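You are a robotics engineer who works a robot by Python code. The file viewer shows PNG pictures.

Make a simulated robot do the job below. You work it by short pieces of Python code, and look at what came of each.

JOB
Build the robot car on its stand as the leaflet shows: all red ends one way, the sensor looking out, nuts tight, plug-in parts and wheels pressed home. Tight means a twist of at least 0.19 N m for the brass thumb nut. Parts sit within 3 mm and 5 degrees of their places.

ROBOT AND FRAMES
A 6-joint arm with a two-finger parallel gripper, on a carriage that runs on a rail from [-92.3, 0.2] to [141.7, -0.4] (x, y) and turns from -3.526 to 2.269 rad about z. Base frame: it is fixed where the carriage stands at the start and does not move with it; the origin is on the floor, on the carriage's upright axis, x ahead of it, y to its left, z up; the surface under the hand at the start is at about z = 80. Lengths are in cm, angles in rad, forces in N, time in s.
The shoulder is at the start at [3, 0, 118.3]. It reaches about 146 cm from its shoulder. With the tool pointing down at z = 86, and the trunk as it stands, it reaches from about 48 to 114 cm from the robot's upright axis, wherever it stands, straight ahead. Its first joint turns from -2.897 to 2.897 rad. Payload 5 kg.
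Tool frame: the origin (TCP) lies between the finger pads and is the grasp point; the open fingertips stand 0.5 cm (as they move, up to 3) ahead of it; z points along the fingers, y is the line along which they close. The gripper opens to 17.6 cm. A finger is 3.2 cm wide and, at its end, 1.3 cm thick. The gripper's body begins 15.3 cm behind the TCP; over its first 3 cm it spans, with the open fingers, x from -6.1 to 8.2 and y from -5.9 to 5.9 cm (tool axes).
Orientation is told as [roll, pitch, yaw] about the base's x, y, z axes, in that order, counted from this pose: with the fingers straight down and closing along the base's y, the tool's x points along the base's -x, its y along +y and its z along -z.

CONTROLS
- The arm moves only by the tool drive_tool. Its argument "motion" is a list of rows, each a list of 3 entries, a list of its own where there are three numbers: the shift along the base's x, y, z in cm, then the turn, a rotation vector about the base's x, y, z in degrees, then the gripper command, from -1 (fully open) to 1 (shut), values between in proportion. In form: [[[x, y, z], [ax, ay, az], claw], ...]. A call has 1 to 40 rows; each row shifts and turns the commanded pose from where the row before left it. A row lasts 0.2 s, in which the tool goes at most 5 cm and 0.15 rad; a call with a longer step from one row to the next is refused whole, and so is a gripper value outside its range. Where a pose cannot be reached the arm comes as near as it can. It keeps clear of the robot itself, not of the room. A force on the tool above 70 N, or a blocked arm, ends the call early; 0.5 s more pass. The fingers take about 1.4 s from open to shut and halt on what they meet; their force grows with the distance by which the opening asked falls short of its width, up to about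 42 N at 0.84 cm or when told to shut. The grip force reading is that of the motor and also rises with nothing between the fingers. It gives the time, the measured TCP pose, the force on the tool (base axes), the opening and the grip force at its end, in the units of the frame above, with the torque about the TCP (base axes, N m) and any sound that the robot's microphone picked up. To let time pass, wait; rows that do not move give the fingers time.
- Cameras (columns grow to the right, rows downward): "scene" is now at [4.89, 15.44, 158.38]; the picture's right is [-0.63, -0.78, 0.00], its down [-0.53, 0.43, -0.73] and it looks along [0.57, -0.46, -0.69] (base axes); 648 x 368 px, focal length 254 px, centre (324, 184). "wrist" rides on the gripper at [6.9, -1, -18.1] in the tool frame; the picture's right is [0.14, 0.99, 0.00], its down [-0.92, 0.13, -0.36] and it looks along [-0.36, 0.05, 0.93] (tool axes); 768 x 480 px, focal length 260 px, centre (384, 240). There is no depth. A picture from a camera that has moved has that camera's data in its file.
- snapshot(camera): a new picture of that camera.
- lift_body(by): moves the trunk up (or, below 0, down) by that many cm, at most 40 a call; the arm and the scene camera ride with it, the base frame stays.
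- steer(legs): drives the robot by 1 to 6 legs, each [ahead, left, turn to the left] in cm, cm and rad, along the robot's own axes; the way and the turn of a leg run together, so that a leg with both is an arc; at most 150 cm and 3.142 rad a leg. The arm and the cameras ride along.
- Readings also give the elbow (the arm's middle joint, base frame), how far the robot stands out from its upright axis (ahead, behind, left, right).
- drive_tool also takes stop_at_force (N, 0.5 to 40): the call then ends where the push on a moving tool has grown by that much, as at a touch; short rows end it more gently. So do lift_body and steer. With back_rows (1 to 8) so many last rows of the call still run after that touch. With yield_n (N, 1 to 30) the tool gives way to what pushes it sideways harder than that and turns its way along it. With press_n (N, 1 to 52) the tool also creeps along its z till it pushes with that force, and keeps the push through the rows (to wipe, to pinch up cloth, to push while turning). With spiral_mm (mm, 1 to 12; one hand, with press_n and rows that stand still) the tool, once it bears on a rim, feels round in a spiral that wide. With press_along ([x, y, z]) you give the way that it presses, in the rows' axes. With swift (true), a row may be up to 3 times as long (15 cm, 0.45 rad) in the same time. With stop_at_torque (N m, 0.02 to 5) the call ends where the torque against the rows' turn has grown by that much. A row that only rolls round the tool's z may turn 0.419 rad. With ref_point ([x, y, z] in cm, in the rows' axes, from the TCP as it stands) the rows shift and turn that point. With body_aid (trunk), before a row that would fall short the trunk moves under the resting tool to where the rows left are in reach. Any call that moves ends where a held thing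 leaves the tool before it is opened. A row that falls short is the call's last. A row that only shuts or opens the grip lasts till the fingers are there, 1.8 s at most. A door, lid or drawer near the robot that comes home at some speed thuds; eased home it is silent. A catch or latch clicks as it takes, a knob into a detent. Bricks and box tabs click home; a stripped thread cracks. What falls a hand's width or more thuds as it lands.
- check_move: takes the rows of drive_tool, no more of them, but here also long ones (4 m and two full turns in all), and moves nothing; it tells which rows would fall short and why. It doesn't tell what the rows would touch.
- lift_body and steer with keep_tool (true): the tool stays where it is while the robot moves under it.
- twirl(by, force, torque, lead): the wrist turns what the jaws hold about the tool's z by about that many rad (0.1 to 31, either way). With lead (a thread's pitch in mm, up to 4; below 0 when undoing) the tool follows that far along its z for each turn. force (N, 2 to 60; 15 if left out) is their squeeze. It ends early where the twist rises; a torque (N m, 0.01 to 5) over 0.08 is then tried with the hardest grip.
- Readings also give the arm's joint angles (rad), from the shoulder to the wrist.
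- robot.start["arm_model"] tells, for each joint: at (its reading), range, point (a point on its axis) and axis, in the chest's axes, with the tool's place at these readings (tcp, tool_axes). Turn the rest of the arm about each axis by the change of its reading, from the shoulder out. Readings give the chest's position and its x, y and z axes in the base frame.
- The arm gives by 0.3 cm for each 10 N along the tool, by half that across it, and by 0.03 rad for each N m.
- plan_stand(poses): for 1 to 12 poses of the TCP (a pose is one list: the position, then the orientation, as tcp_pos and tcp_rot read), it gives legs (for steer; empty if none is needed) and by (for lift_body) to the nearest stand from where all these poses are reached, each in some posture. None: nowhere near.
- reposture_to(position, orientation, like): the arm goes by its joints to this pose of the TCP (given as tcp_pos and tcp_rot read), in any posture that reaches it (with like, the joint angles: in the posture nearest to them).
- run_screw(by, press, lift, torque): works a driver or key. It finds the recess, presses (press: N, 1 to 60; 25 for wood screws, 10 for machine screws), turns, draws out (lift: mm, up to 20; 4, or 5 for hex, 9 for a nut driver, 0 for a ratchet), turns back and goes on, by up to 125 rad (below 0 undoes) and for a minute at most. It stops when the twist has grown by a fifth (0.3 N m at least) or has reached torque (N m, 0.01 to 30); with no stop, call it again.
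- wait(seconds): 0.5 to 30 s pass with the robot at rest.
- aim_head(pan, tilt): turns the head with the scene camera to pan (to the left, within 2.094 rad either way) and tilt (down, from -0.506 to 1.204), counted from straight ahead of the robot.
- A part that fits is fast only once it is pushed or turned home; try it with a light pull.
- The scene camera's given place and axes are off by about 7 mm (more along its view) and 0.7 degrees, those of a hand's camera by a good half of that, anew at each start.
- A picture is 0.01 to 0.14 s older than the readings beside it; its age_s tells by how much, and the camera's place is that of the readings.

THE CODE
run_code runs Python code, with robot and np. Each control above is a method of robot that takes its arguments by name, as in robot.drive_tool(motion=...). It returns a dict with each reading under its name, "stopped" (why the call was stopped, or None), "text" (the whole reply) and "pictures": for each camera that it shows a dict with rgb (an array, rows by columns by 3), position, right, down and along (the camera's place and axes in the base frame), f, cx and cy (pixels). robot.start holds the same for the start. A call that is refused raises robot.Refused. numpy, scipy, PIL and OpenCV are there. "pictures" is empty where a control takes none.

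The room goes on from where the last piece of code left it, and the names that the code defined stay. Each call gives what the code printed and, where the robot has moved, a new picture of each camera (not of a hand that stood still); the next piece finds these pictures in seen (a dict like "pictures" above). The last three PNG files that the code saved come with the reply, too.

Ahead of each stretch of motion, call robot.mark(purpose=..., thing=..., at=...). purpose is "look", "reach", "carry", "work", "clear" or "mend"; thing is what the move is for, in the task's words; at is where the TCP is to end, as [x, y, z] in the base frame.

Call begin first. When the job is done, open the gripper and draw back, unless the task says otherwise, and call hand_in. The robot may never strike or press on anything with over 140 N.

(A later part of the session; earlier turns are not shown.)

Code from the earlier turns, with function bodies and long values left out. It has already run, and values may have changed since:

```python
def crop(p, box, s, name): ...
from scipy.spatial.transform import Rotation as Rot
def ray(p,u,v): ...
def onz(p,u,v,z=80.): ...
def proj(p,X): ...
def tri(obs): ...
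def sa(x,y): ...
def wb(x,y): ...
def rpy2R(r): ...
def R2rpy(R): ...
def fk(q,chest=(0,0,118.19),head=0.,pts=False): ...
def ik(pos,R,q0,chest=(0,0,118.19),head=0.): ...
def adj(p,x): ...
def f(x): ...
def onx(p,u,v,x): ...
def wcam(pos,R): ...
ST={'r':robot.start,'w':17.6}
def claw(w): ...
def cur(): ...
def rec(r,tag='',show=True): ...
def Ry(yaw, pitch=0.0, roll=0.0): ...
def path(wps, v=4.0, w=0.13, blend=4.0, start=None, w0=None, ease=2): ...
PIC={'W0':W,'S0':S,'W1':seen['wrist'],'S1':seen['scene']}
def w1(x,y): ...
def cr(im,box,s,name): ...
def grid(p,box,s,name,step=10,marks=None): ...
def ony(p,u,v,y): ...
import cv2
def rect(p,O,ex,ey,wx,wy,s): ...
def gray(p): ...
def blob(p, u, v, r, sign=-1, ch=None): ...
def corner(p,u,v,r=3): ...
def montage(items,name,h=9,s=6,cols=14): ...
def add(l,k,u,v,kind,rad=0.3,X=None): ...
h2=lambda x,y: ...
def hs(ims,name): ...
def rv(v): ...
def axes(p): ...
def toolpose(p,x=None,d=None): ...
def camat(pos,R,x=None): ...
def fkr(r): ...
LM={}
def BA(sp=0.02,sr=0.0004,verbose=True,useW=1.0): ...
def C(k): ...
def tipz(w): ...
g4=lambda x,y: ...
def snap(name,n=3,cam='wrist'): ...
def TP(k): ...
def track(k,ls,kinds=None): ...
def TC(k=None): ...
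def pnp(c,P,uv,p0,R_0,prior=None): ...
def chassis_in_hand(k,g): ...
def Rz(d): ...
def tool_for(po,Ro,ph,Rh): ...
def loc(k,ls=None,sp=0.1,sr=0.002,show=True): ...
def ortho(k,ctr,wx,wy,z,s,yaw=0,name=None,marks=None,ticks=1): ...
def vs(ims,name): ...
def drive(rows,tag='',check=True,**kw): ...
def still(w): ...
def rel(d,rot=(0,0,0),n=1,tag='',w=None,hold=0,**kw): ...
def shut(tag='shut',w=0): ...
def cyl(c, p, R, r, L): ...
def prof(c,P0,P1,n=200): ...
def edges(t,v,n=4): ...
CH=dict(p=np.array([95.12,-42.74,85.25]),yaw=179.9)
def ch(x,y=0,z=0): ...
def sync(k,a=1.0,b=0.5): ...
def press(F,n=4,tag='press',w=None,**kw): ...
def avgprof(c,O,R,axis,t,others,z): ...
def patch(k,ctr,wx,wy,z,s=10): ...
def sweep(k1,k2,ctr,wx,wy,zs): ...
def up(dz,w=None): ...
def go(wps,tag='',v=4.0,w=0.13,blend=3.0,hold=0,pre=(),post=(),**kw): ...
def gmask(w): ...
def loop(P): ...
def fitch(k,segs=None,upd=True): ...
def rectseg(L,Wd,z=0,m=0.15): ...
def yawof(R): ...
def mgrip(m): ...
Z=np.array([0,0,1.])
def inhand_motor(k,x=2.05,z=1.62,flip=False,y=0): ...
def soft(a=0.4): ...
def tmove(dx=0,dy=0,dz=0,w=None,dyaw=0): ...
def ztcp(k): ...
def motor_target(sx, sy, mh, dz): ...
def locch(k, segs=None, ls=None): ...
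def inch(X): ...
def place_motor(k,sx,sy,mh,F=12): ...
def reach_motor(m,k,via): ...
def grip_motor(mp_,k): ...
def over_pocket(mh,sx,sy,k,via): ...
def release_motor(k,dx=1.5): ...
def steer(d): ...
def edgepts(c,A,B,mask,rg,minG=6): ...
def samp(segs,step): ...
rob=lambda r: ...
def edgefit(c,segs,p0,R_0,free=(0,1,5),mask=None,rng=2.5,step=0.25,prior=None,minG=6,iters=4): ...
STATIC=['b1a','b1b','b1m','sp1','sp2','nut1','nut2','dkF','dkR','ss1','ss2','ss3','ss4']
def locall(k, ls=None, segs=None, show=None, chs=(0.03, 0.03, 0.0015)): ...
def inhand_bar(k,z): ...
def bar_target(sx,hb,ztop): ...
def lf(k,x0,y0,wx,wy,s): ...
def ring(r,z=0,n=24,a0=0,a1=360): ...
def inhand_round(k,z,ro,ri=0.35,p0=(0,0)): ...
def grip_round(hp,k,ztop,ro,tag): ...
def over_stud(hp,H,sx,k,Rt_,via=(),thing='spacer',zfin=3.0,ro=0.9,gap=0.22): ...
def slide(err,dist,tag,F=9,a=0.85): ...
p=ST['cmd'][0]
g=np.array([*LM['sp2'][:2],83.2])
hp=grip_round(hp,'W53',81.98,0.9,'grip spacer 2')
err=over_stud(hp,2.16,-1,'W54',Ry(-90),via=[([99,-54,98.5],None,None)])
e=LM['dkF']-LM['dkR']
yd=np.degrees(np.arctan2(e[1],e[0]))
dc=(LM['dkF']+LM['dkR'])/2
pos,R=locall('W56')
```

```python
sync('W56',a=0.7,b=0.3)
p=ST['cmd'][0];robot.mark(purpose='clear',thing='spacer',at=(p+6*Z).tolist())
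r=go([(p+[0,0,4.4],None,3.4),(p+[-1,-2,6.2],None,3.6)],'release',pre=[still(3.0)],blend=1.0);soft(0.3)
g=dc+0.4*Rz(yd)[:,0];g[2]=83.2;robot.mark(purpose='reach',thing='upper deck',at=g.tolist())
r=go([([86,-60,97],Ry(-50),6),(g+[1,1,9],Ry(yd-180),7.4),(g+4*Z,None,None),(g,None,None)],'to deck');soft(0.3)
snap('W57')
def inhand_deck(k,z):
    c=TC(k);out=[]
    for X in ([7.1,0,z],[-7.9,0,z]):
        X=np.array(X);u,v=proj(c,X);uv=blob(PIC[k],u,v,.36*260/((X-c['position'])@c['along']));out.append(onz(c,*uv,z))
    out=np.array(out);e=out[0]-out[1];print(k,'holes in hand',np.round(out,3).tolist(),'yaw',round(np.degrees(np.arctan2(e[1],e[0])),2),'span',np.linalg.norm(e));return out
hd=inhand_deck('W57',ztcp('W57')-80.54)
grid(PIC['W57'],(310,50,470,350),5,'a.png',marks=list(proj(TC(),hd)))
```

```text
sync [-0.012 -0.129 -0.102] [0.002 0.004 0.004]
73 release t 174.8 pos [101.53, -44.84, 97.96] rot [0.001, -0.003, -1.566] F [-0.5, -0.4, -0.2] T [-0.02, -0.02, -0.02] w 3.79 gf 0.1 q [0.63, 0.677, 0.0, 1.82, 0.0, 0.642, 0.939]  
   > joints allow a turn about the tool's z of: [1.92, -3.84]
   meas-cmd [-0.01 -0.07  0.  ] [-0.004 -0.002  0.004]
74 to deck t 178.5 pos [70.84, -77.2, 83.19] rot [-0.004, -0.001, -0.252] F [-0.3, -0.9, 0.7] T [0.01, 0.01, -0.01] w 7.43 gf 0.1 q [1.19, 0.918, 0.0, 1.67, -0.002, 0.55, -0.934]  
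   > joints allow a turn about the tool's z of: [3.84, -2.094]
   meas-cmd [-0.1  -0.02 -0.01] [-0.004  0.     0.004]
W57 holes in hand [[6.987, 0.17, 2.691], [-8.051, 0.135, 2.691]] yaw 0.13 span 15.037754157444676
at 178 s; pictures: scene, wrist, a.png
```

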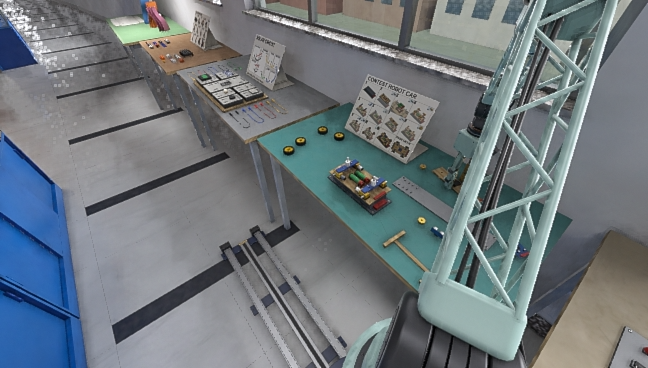

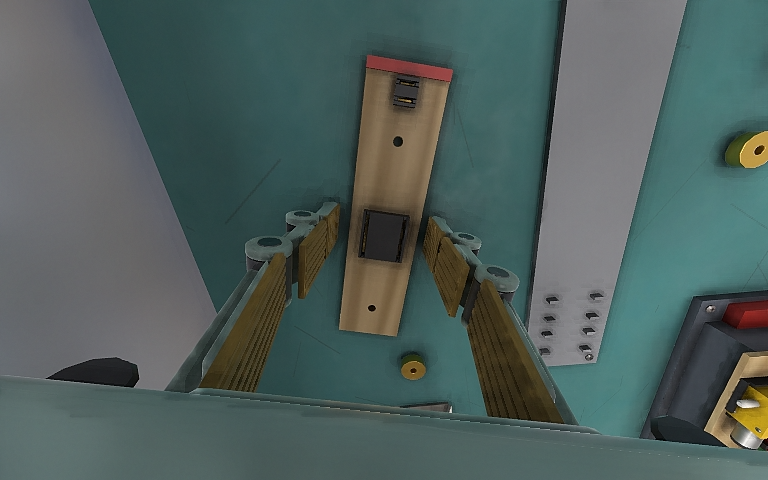

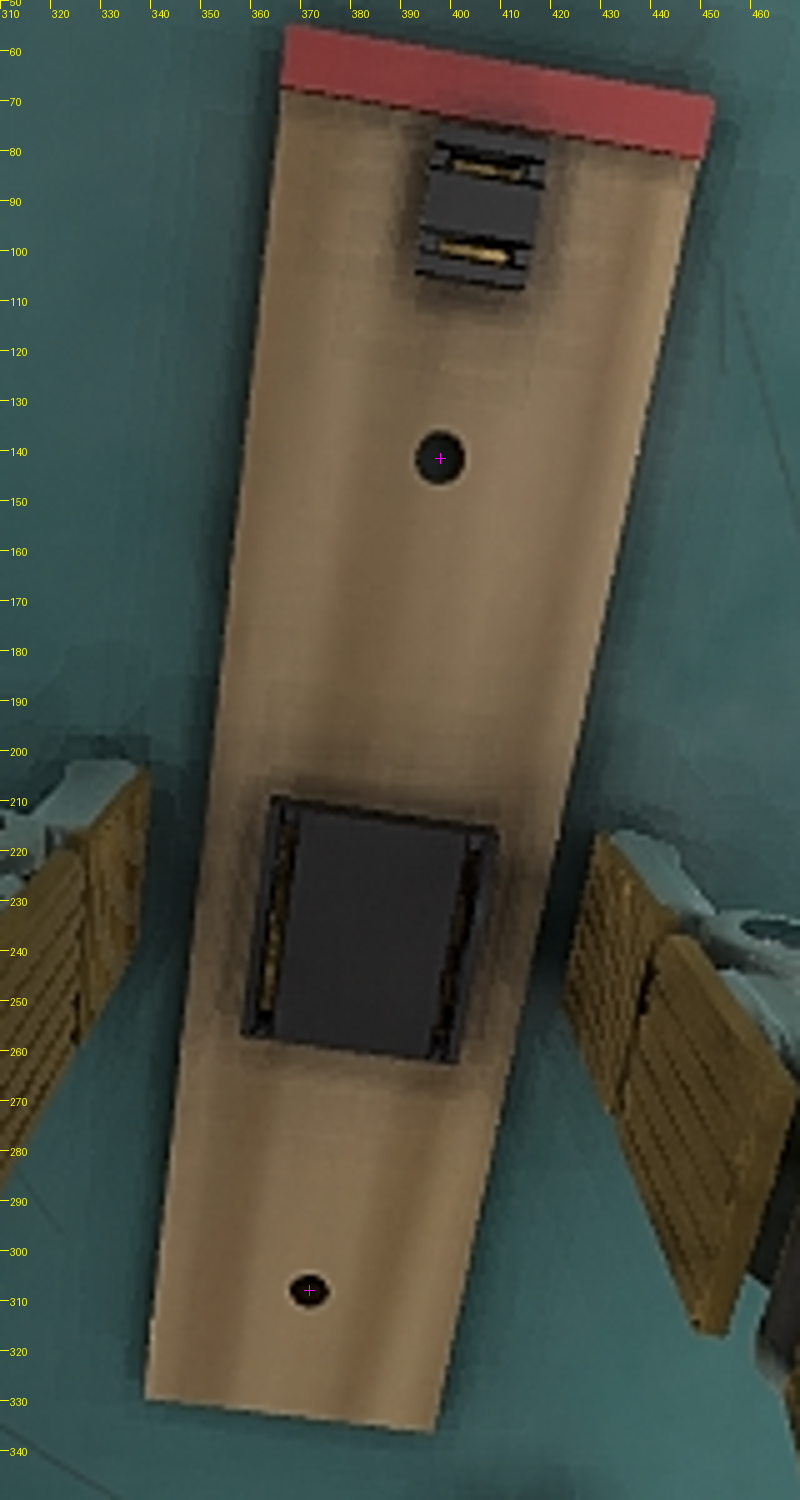

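```python
r=drive([tmove(0,0.15,0.24,6.6),still(0)],'grip deck');snap('W58')
for l in ['dkF','dkR']: STATIC.remove(l)
zd=ztcp('W58')-80.54;hd=inhand_deck('W58',zd)
zd=(zd+ (zd+18.06)*15.0/np.linalg.norm(hd[0]-hd[1])-18.06)/2;hd=inhand_deck('W58',zd)
def deck_target(hd,ztop):
    e=hd[0]-hd[1];Rh=Rz(np.degrees(np.arctan2(e[1],e[0])))@np.diag([1.,-1,-1])
    return tool_for(ch(0,0,ztop),Rz(CH['yaw']),hd.mean(0),Rh)
pt,Rt_=deck_target(hd,9.2);print(pt,R2rpy(Rt_))
robot.mark(purpose='carry',thing='upper deck',at=deck_target(hd,5.95)[0].tolist())
p=ST['cmd'][0]
r=go([(p+[0,0.5,8],None,None),([82,-60,99.5],Rt_,None),(pt+[0,-0.5,2.3],Rt_,None),(pt,None,None)],'deck over studs',blend=2.5)
snap('W59');pos,R=locall('W59',show='b.png');print([inch(pos+R@h) for h in hd])
DKSEG=[((-10.5,-2.8,0),(-10.5,2.8,0))]+[((a,y,0),(b,y,0)) for y in (-2.9,2.9) for a,b in [(-10.3,-3),(3,11.5)]]
for k in ['W58','W59']:
    p,R_,inf=edgefit(TC(k),DKSEG,hd.mean(0),np.diag([1.,-1,-1]),free=(0,1,2,4,5),step=0.2,mask=gmask(5.8),prior=[1,1,.1,.02,.05]);print(k,p,np.degrees(Rot.from_matrix(R_@np.diag([1.,-1,-1])).as_rotvec()),inf['med'])
grid(PIC['W59'],(310,50,470,350),5,'a.png',marks=[proj(C('W59'),ch(7.5,0,7.33))])
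```

```text
75 grip deck t 179.6 pos [70.96, -77.07, 83.15] rot [-0.004, -0.003, -0.252] F [0.4, 0.7, 2.1] T [0.03, 0.11, -0.04] w 5.8 gf 41.9 q [1.189, 0.918, 0.0, 1.672, -0.003, 0.548, -0.932]  
   > joints allow a turn about the tool's z of: [3.84, -2.094]
   meas-cmd [ 0.01 -0.03  0.19] [-0.005 -0.002  0.004]
W58 holes in hand [[7.049, 0.027, 2.625], [-8.022, 0.012, 2.625]] yaw 0.06 span 15.07064861540148
W58 holes in hand [[7.049, 0.025, 2.577], [-7.986, 0.01, 2.577]] yaw 0.06 span 15.035393556237246
[ 94.597 -42.838  97.027] [0. 0. 0.]
76 deck over studs t 183.3 pos [94.67, -42.69, 97.26] rot [0.001, 0.0, -0.002] F [0.2, -0.1, -0.4] T [0.02, 0.0, -0.01] w 5.8 gf 41.3 q [0.661, 0.62, 0.0, 1.984, -0.003, 0.539, -0.654]  
   > joints allow a turn about the tool's z of: [3.665, -2.269]
   meas-cmd [0.07 0.15 0.23] [ 0.001 -0.    -0.002]
W59 loc [ 94.673 -42.683  97.166] [ 0.     0.001 -0.002] edges 62 0.15 pts ['nut2', 'ss1'] 0.2 CH [ 95.064 -42.831] 179.95
[array([ 7.441, -0.183,  9.347]), array([-7.592, -0.146,  9.33 ])]
W58 [-0.49   0.013  2.574] [ 0.    -0.032  0.072] 0.1
W59 [-0.535  0.006  2.577] [0.    0.3   0.034] 0.1
at 183 s; pictures: scene, wrist, b.png, a.png
```

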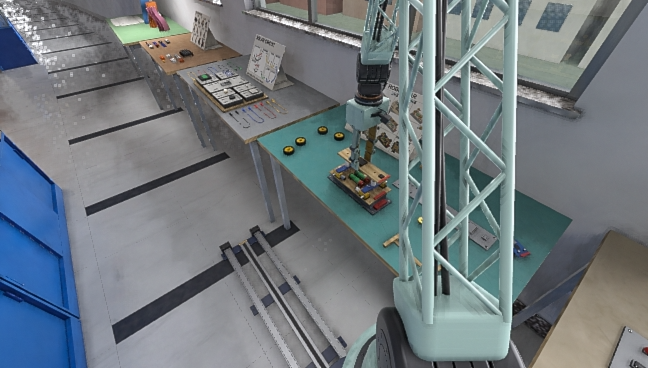

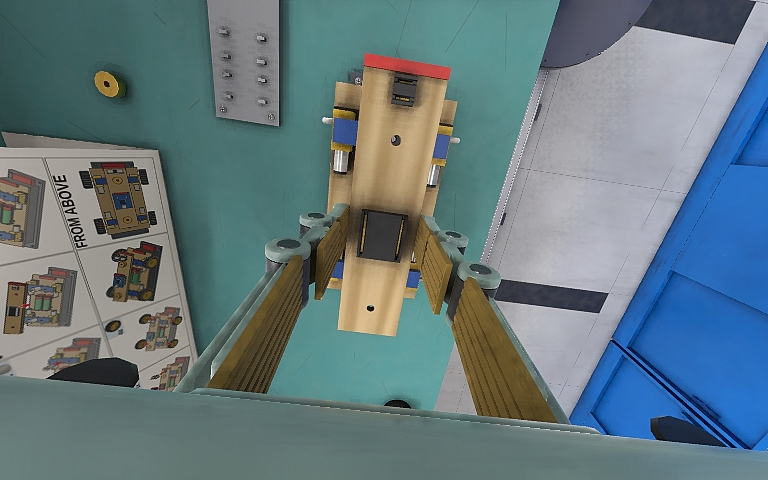

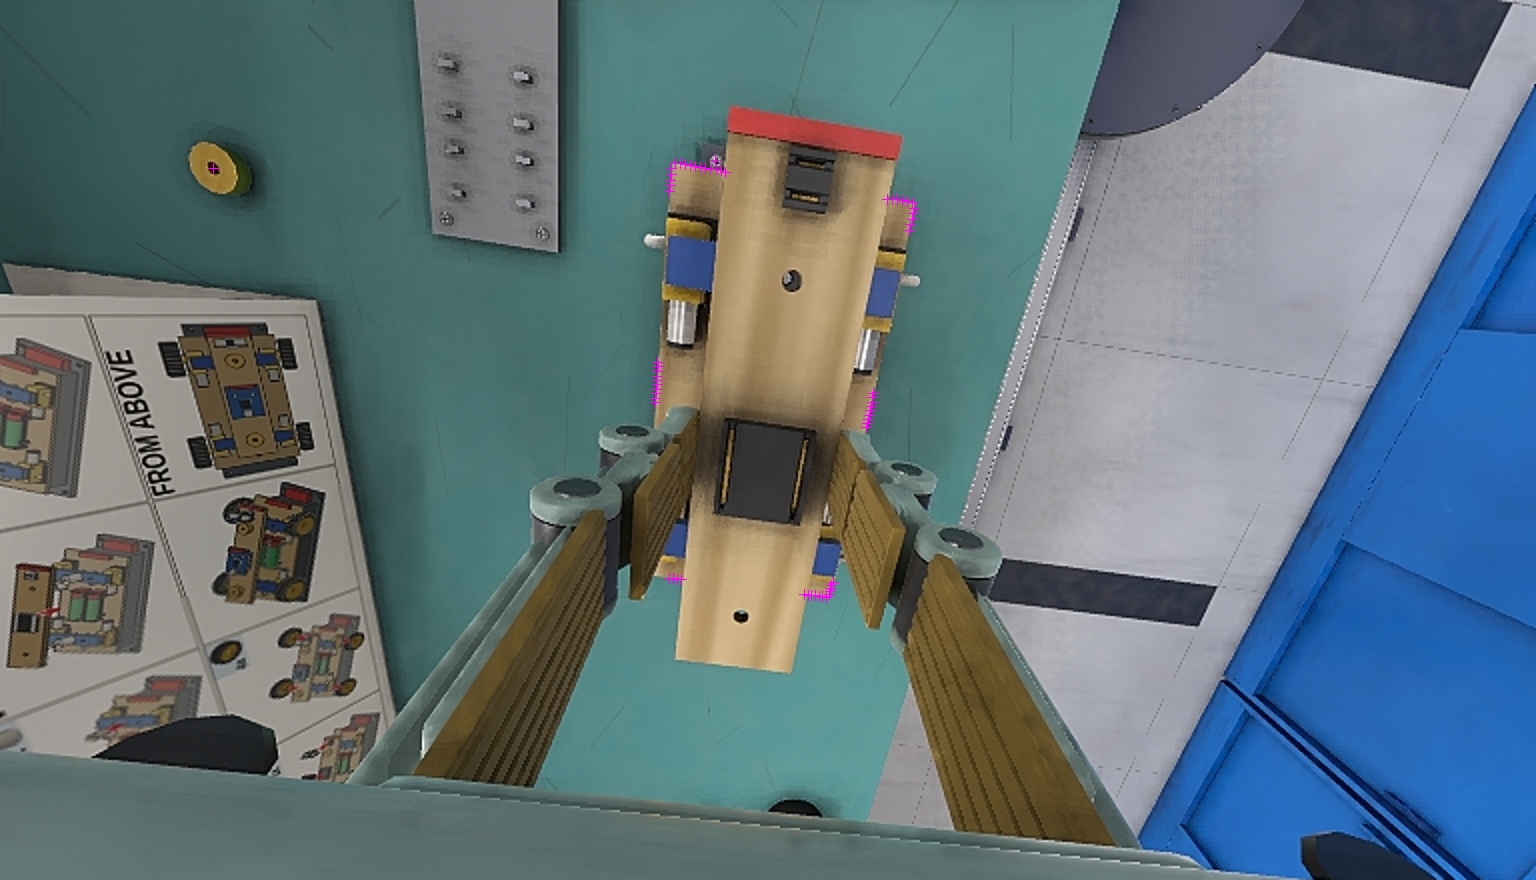

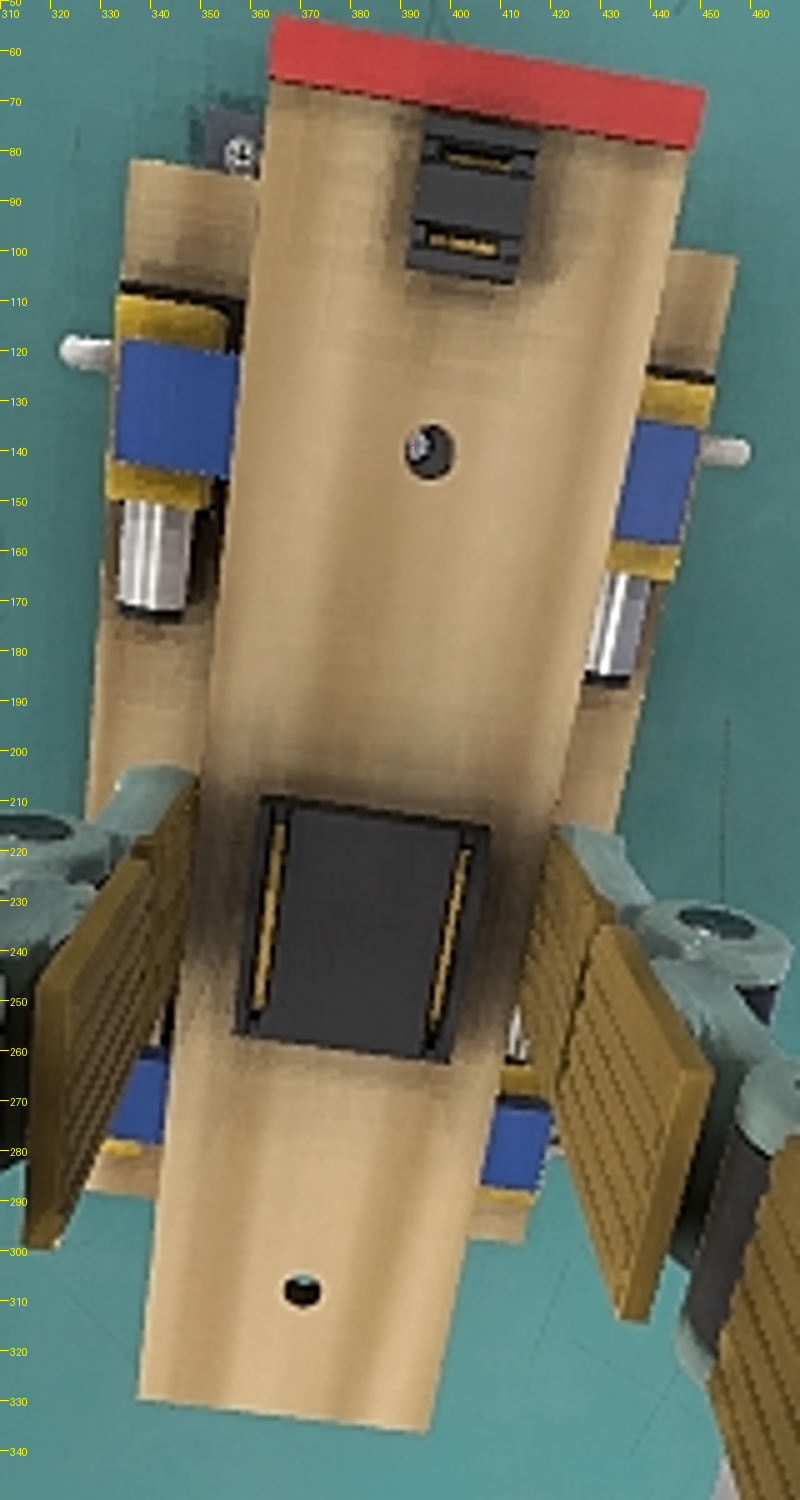

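```python
sync('W59',a=0.85,b=0.4)
pt,Rt_=deck_target(hd,8.3)
r=go([(pt,Rt_,None)],'trim',v=0.3,stop_at_force=5)
snap('W60');pos,R=locall('W60');print([inch(pos+R@h) for h in hd])
grid(PIC['W60'],(380,125,412,157),20,'a.png',marks=[proj(C('W60'),ch(7.5,0,7.33))])
```

```text
sync [0.076 0.156 0.139] [ 0.     0.001 -0.003]
77 trim t 184.9 pos [94.64, -43.06, 95.92] rot [-0.005, -0.003, -0.001] F [0.4, -0.5, -0.1] T [0.0, -0.05, -0.02] w 5.8 gf 40.9 q [0.667, 0.635, 0.0, 1.99, -0.003, 0.511, -0.661]  
   > joints allow a turn about the tool's z of: [3.665, -2.269]
   meas-cmd [ 0.04 -0.21 -0.21] [-0.005 -0.003 -0.001]
W60 loc [ 94.57  -43.078  95.92 ] [-0.005 -0.002 -0.001] edges 61 0.11 pts ['nut2', 'ss1', 'ss2'] 0.37 CH [ 95.041 -42.831] 179.96
[array([7.514, 0.231, 8.076]), array([-7.521,  0.253,  8.113])]
at 185 s; pictures: scene, wrist, a.png
```

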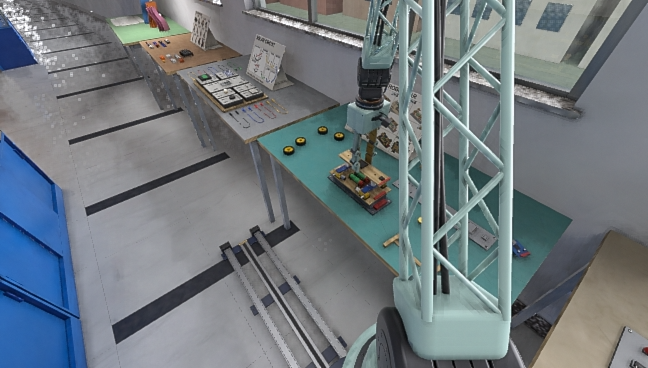

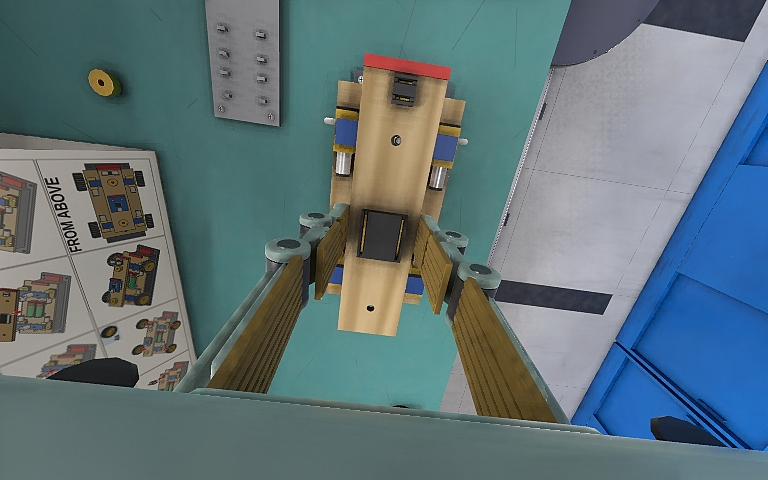

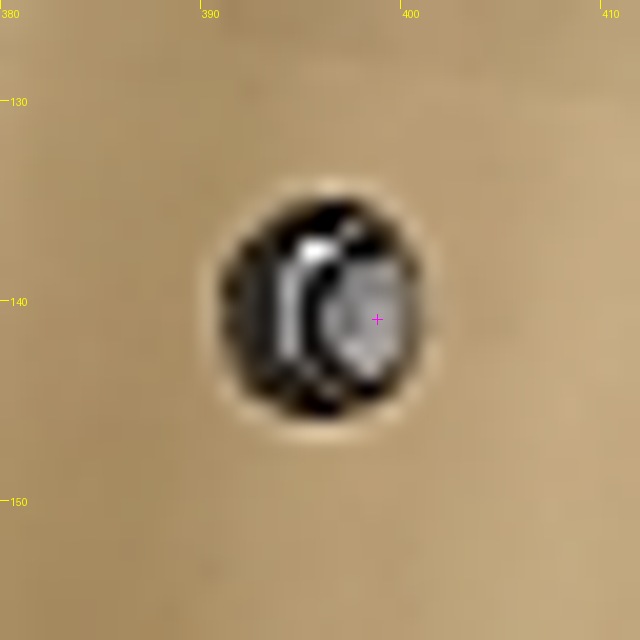

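```python
sync('W60',a=1,b=0)
r=rel([0,0.21,0.0],n=1,tag='trim',hold=1)
snap('W61');pos,R=locall('W61');print([inch(pos+R@h) for h in hd])
grid(PIC['W61'],(380,125,412,157),20,'a.png',marks=[proj(C('W61'),ch(7.5,0,7.33))])
```

```text
sync [-0.025 -0.229 -0.206] [-0.005 -0.003 -0.001]
78 trim t 185.4 pos [94.73, -42.74, 95.87] rot [-0.006, -0.003, -0.003] F [-0.6, -0.8, -0.9] T [-0.02, 0.03, 0.01] w 5.8 gf 41.1 q [0.663, 0.634, 0.0, 1.993, -0.005, 0.508, -0.654]  
   > joints allow a turn about the tool's z of: [3.665, -2.269]
   meas-cmd [ 0.16  0.13 -0.05] [-0.006 -0.003 -0.003]
W61 loc [ 94.627 -42.846  95.876] [-0.006 -0.003 -0.003] edges 63 0.2 pts ['nut2', 'ss1'] 0.32 CH [ 95.057 -42.833] 179.94
[array([ 7.471, -0.006,  8.029]), array([-7.562,  0.033,  8.07 ])]
at 185 s; pictures: scene, wrist, a.png
```

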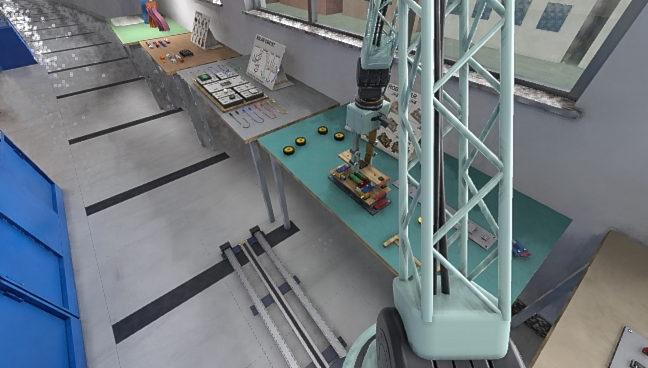

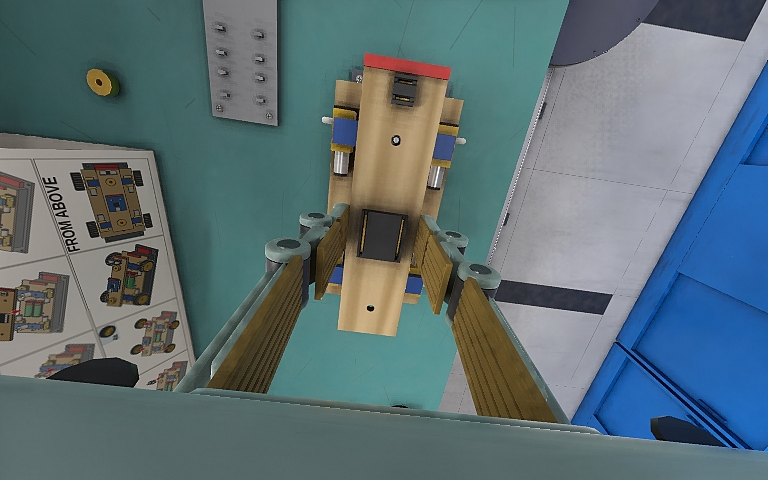

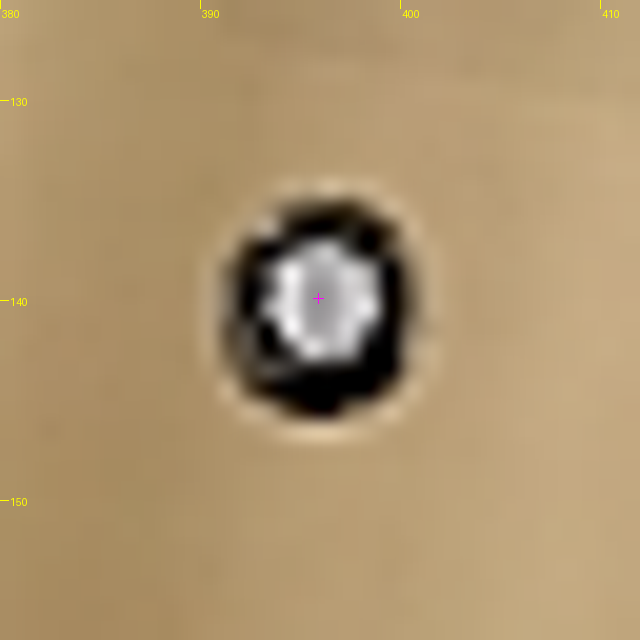

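```python
r=slide(np.array([-0.04,0.01,0]),2.1,'lower deck',F=10)
snap('W62');pos,R=locall('W62');print([inch(pos+R@h) for h in hd])
p,R_,inf=edgefit(TC('W62'),DKSEG,hd.mean(0),np.diag([1.,-1,-1]),free=(0,1,2,4,5),step=0.2,mask=gmask(5.8),prior=[1,1,.1,.02,.05]);print(p,np.degrees(Rot.from_matrix(R_@np.diag([1.,-1,-1])).as_rotvec()),inf['med'])
grid(PIC['W62'],(310,50,470,350),5,'a.png')
```

```text
79 lower deck t 188.1 pos [94.52, -42.72, 93.84] rot [-0.004, -0.003, -0.001] F [-0.9, 0.1, 1.8] T [-0.04, 0.05, -0.02] w 5.8 gf 41.5 q [0.663, 0.661, 0.0, 2.002, -0.005, 0.475, -0.656] STOP stopped in row 10: the force on the tool changed by as much as was asked; the commanded pose now lies on the row's line, as far along as the tool got
   > joints allow a turn about the tool's z of: [3.665, -2.269]
   > stopped in row 10: the force on the tool changed by as much as was asked; the commanded pose now lies on the row's line, as far along as the tool got
   meas-cmd [-0.02  0.14  0.  ] [-0.004 -0.003 -0.001]
W62 loc [ 94.525 -42.808  93.815] [-0.005 -0.002 -0.002] edges 64 0.1 pts ['nut2'] 0.07 CH [ 95.046 -42.835] 179.93
[array([ 7.565, -0.044,  5.974]), array([-7.47 , -0.018,  6.005])]
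[-0.51   0.008  2.559] [0.    0.241 0.044] 0.11
at 188 s; pictures: scene, wrist, a.png
```

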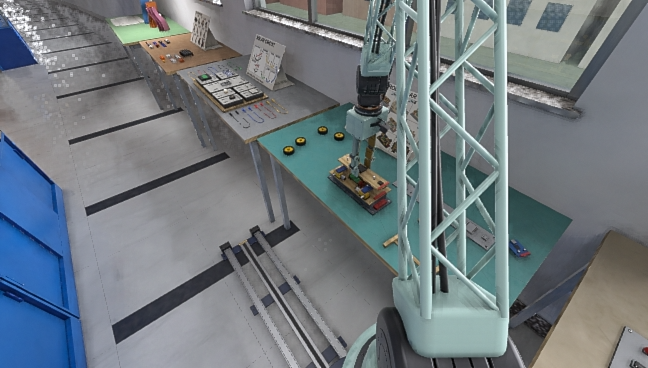

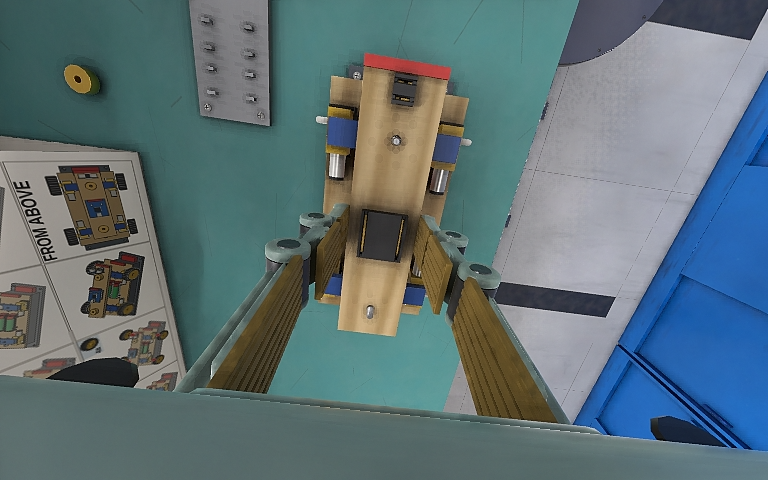

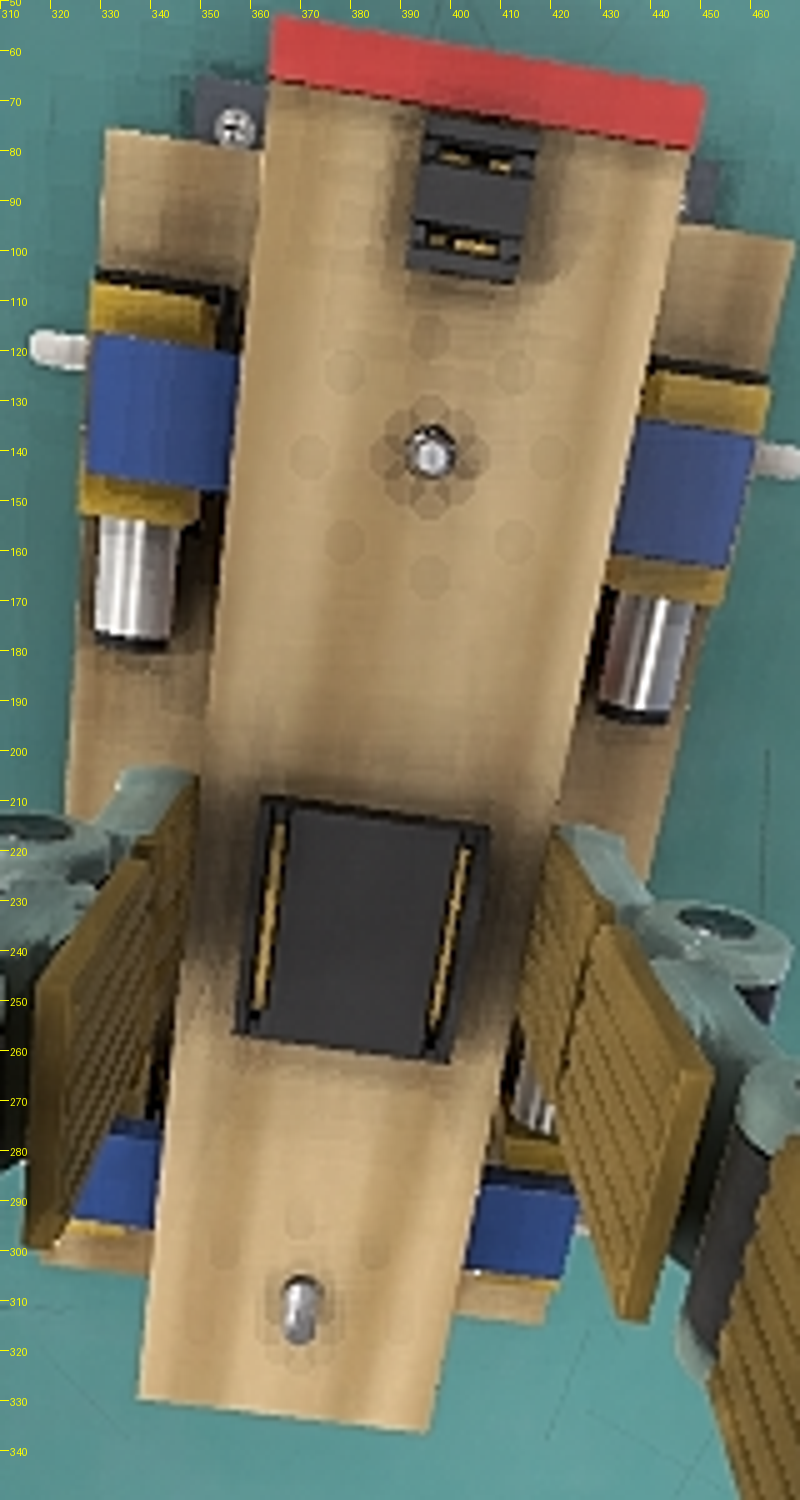

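```python
sync('W62',a=0.7,b=0.3)
gm0=gmask
OCC=[np.array([[x,y,z] for x in (-10.7,12.7) for y in (-3.1,3.1) for z in (5.2,6.8)],float)]
_curk=[None]
def gmask(w):
    m=gm0(w)
    if _curk[0] is not None:
        c=camat(*toolpose(PIC[_curk[0]]))
        for P in OCC:
            X=P@Rz(CH['yaw']).T+CH['p']
            if ((X-c['position'])@c['along']).min()>2: cv2.fillConvexPoly(m,cv2.convexHull(np.round(proj(c,X)).astype(np.int32)),1)
    return m
_locall=locall
def locall(k,**kw):
    _curk[0]=k
    try: return _locall(k,**kw)
    finally: _curk[0]=None
def nutphase(k,X):
    c=C(k) if X[2]>50 else TC(k);a=np.radians(np.arange(0,360,3));A=X+1.27*np.c_[np.cos(a),np.sin(a),0*a];B=np.c_[-np.sin(a),np.cos(a),0*a]
    ok,M,N=edgepts(c,A,B,None,2);P=np.array([onz(c,*m,X[2]) for m in M[ok]])-X;r=np.hypot(P[:,0],P[:,1]);t=np.arctan2(P[:,1],P[:,0])
    g=np.abs(r-np.median(r))<0.08;Am=np.c_[np.ones(g.sum()),np.cos(t[g]),np.sin(t[g]),np.cos(12*t[g]),np.sin(12*t[g])];s=np.linalg.lstsq(Am,r[g],rcond=None)[0]
    return round((np.degrees(np.arctan2(s[4],s[3]))/12+15)%30,1),s.round(3)
print([nutphase(k,LM['nut2']) for k in ['W59','W61','W62','W28']],nutphase('W12',LM['nut1']),nutphase('W48',LM['nut1']))
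p=ST['cmd'][0];robot.mark(purpose='clear',thing='upper deck',at=(p+5*Z).tolist())
r=go([(p+[0,0,3],None,7.2),(p+[-1,-2,5.5],None,6.5)],'release',pre=[still(7.0)],blend=1.0);soft(0.3)
snap('W63');locall('W63',show='a.png')
```

```text
sync [-0.012  0.051 -0.025] [-0.005 -0.002 -0.002]
[(np.float64(28.9), array([ 1.282,  0.031,  0.002, -0.015,  0.003])), (np.float64(28.9), array([ 1.28 ,  0.003,  0.016, -0.014,  0.003])), (np.float64(1.3), array([ 1.28 ,  0.005,  0.006, -0.01 , -0.003])), (np.float64(29.3), array([ 1.283, -0.004, -0.012, -0.012,  0.002]))] (np.float64(20.7), array([ 1.224, -0.024, -0.006,  0.006,  0.016])) (np.float64(21.2), array([ 1.266,  0.042, -0.008,  0.004,  0.014]))
80 release t 189.7 pos [93.46, -44.75, 99.39] rot [-0.002, -0.004, 0.0] F [-0.5, 0.1, 0.3] T [0.02, -0.07, 0.02] w 6.51 gf 0.0 q [0.698, 0.593, 0.0, 1.967, 0.002, 0.578, -0.698]  
   > joints allow a turn about the tool's z of: [3.665, -2.269]
   meas-cmd [-0.07  0.07  0.07] [-0.001 -0.003  0.   ]
W63 loc [ 93.419 -44.895  99.404] [-0.002 -0.004 -0.   ] edges 69 0.11 pts ['nut2', 'ss1'] 0.13 CH [ 95.049 -42.841] 179.94
at 190 s; pictures: scene, wrist, a.png
```

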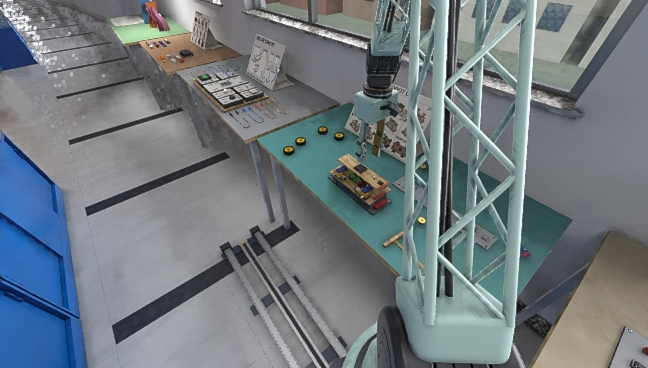

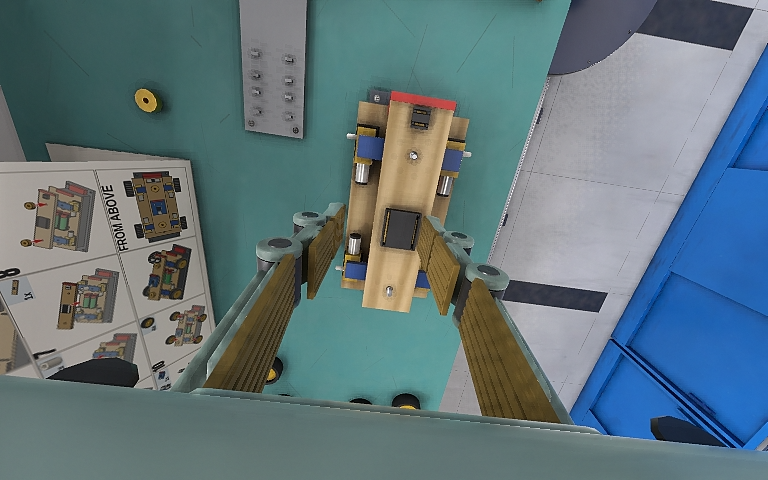

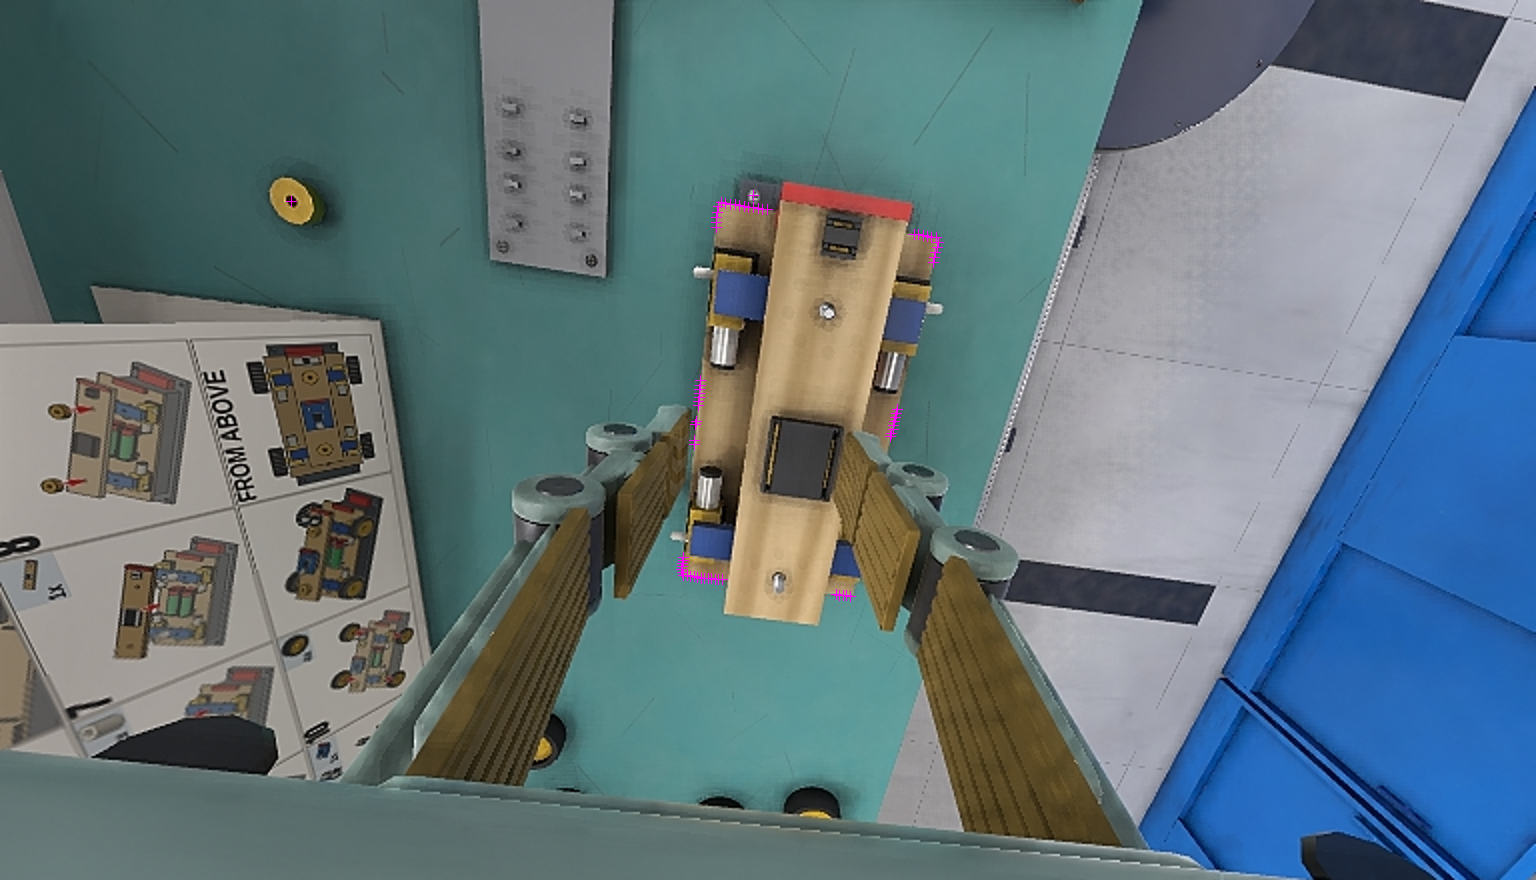

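```python
sync('W63',a=0.7,b=0.3)
g=np.array([*LM['nut2'][:2],83.15]);robot.mark(purpose='reach',thing='brass thumb nut',at=g.tolist())
r=go([([87,-66,98],Ry(-30.7),4.2),(g+[0,1,8],None,4.0),(g+3*Z,None,None),(g,None,None)],'to nut 2',hold=1);soft(0.3)
snap('W64');hp=inhand_round('W64',ztcp('W64')-81.05,1.27);print(nutphase('W64',hp))
grid(PIC['W64'],(340,190,430,270),10,'a.png',marks=[proj(TC(),hp)])
```

```text
sync [-0.088 -0.094  0.061] [-0.    -0.003  0.   ]
81 to nut 2 t 192.8 pos [86.51, -75.59, 82.97] rot [-0.003, -0.002, -0.538] F [0.0, 0.3, -0.3] T [-0.04, -0.02, 0.02] w 3.99 gf 0.1 q [1.019, 0.977, 0.0, 1.508, -0.005, 0.653, -0.476]  
   > joints allow a turn about the tool's z of: [3.491, -2.443]
   meas-cmd [ 0.13  0.18 -0.18] [-0.004 -0.    -0.002]
W64 hole [ 0.119 -0.077  1.939] ring [ 0.111 -0.08   1.939] 82 0.19
(np.float64(0.1), array([ 1.277,  0.005,  0.003, -0.008, -0.   ]))
at 193 s; pictures: scene, wrist, a.png
```

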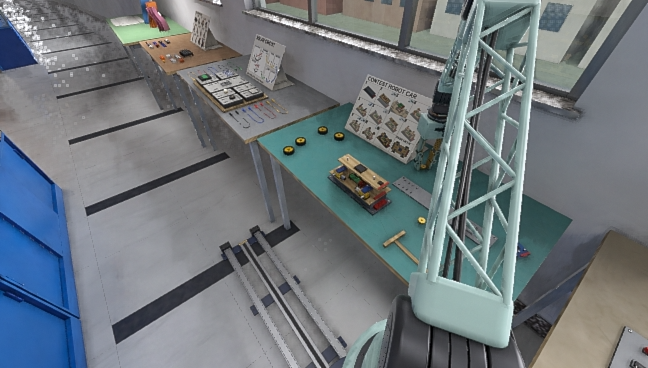

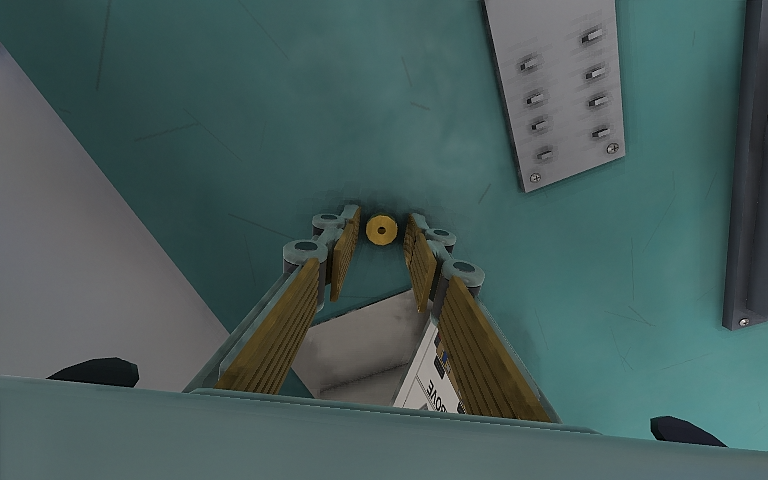

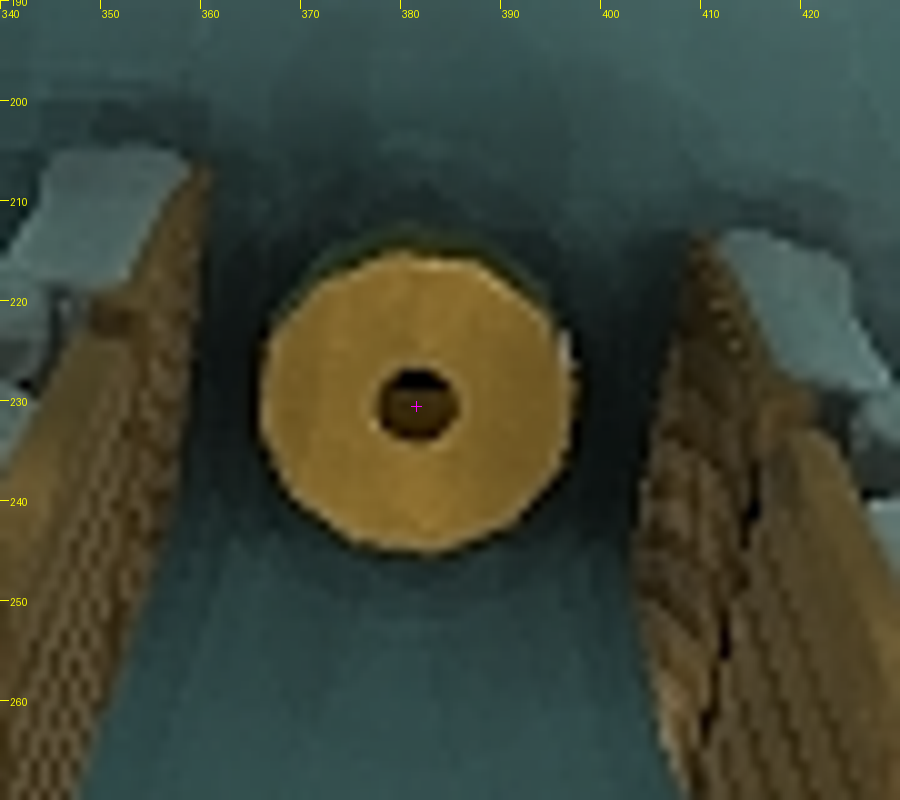

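```python
def over_stud(hp,H,sx,k,Rt_,via=(),thing='spacer',zfin=3.0,ro=0.9,gap=0.25,lift=(0,0,9)):
    bot=np.array(hp)+[0,0,H]
    tgt=lambda z:ch(7.5*sx,0,z)-Rt_@bot
    robot.mark(purpose='carry',thing=thing,at=tgt(zfin).tolist())
    p=ST['cmd'][0];pt=tgt(7.33+1.3)
    r=go([(p+lift,None,None)]+list(via)+[(pt+2*Z,Rt_,None),(pt,None,None)],'over stud',blend=2.5,post=[up(-0.2),up(-0.15)])
    snap(k);pos,R=locall(k);print('  bottom in chassis',inch(pos+R@bot))
    sync(k,a=0.75,b=0.4)
    r=go([(tgt(7.33+gap),Rt_,None)],'trim',v=0.3,stop_at_force=5)
    snap(k+'b');pos,R=locall(k+'b');e=inch(pos+R@bot);print('  bottom in chassis',e)
    h2_=inhand_round(k+'b',hp[2],ro)
    grid(PIC[k+'b'],(340,190,430,270),10,'a.png',marks=[proj(C(k+'b'),ch(7.5*sx,0,7.33))])
    return ch(7.5*sx,0,e[2])-(pos+R@bot)
hp=grip_round(hp,'W65',81.05,1.27,'grip nut 2');STATIC.remove('nut2')
err=over_stud(hp,1.2,-1,'W66',Ry(90),via=[([90,-62,98.5],Ry(0),None)],thing='brass thumb nut',zfin=6.0,ro=1.27,lift=(0,1.5,9));print(err)
```

```text
82 grip nut 2 t 193.7 pos [86.43, -75.71, 83.07] rot [-0.005, -0.003, -0.538] F [-0.1, 0.4, -0.2] T [0.01, 0.02, -0.01] w 2.6 gf 42.0 q [1.019, 0.977, 0.0, 1.511, -0.005, 0.649, -0.478]  
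   > joints allow a turn about the tool's z of: [3.491, -2.443]
   meas-cmd [ 0.15  0.02 -0.03] [-0.006 -0.    -0.002]
W65 hole [-0.02  -0.006  1.975] ring [-0.036  0.011  1.975] 77 0.12
83 over stud t 198.7 pos [102.57, -42.86, 96.56] rot [-0.004, -0.005, 1.563] F [-0.1, -0.4, 0.3] T [0.0, 0.03, 0.0] w 2.6 gf 41.5 q [0.604, 0.689, 0.0, 1.833, 0.012, 0.62, -2.176]  
   > joints allow a turn about the tool's z of: [5.061, -0.698]
   meas-cmd [ 0.01  0.02 -0.15] [ 0.005 -0.004 -0.008]
W66 loc [102.568 -42.916  96.612] [-0.004 -0.004  1.564] edges 68 0.1 pts ['nut1'] 0.03 CH [ 95.047 -42.836] 179.96
  bottom in chassis [-7.523  0.026  8.187]
   sync [ 0.008 -0.032 -0.093] [ 0.004 -0.004 -0.007]
84 trim t 199.9 pos [102.69, -42.82, 95.91] rot [0.002, 0.0, 1.572] F [0.6, -0.3, -1.6] T [0.02, 0.02, 0.0] w 2.6 gf 41.7 q [0.599, 0.696, 0.0, 1.833, -0.003, 0.613, -2.168]  
   > joints allow a turn about the tool's z of: [5.061, -0.698]
   meas-cmd [ 0.13  0.06 -0.1 ] [-0.     0.002  0.001]
W66b loc [102.628 -42.863  95.955] [0.002 0.001 1.572] edges 66 0.16 pts ['nut1', 'ss3'] 0.07 CH [ 95.045 -42.835] 179.97
  bottom in chassis [-7.565 -0.009  7.53 ]
W66b hole [-0.01   0.01   1.975] ring [-0.003  0.045  1.975] 79 0.42
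[-0.065 -0.009  0.   ]
at 200 s; pictures: scene, wrist, a.png
```

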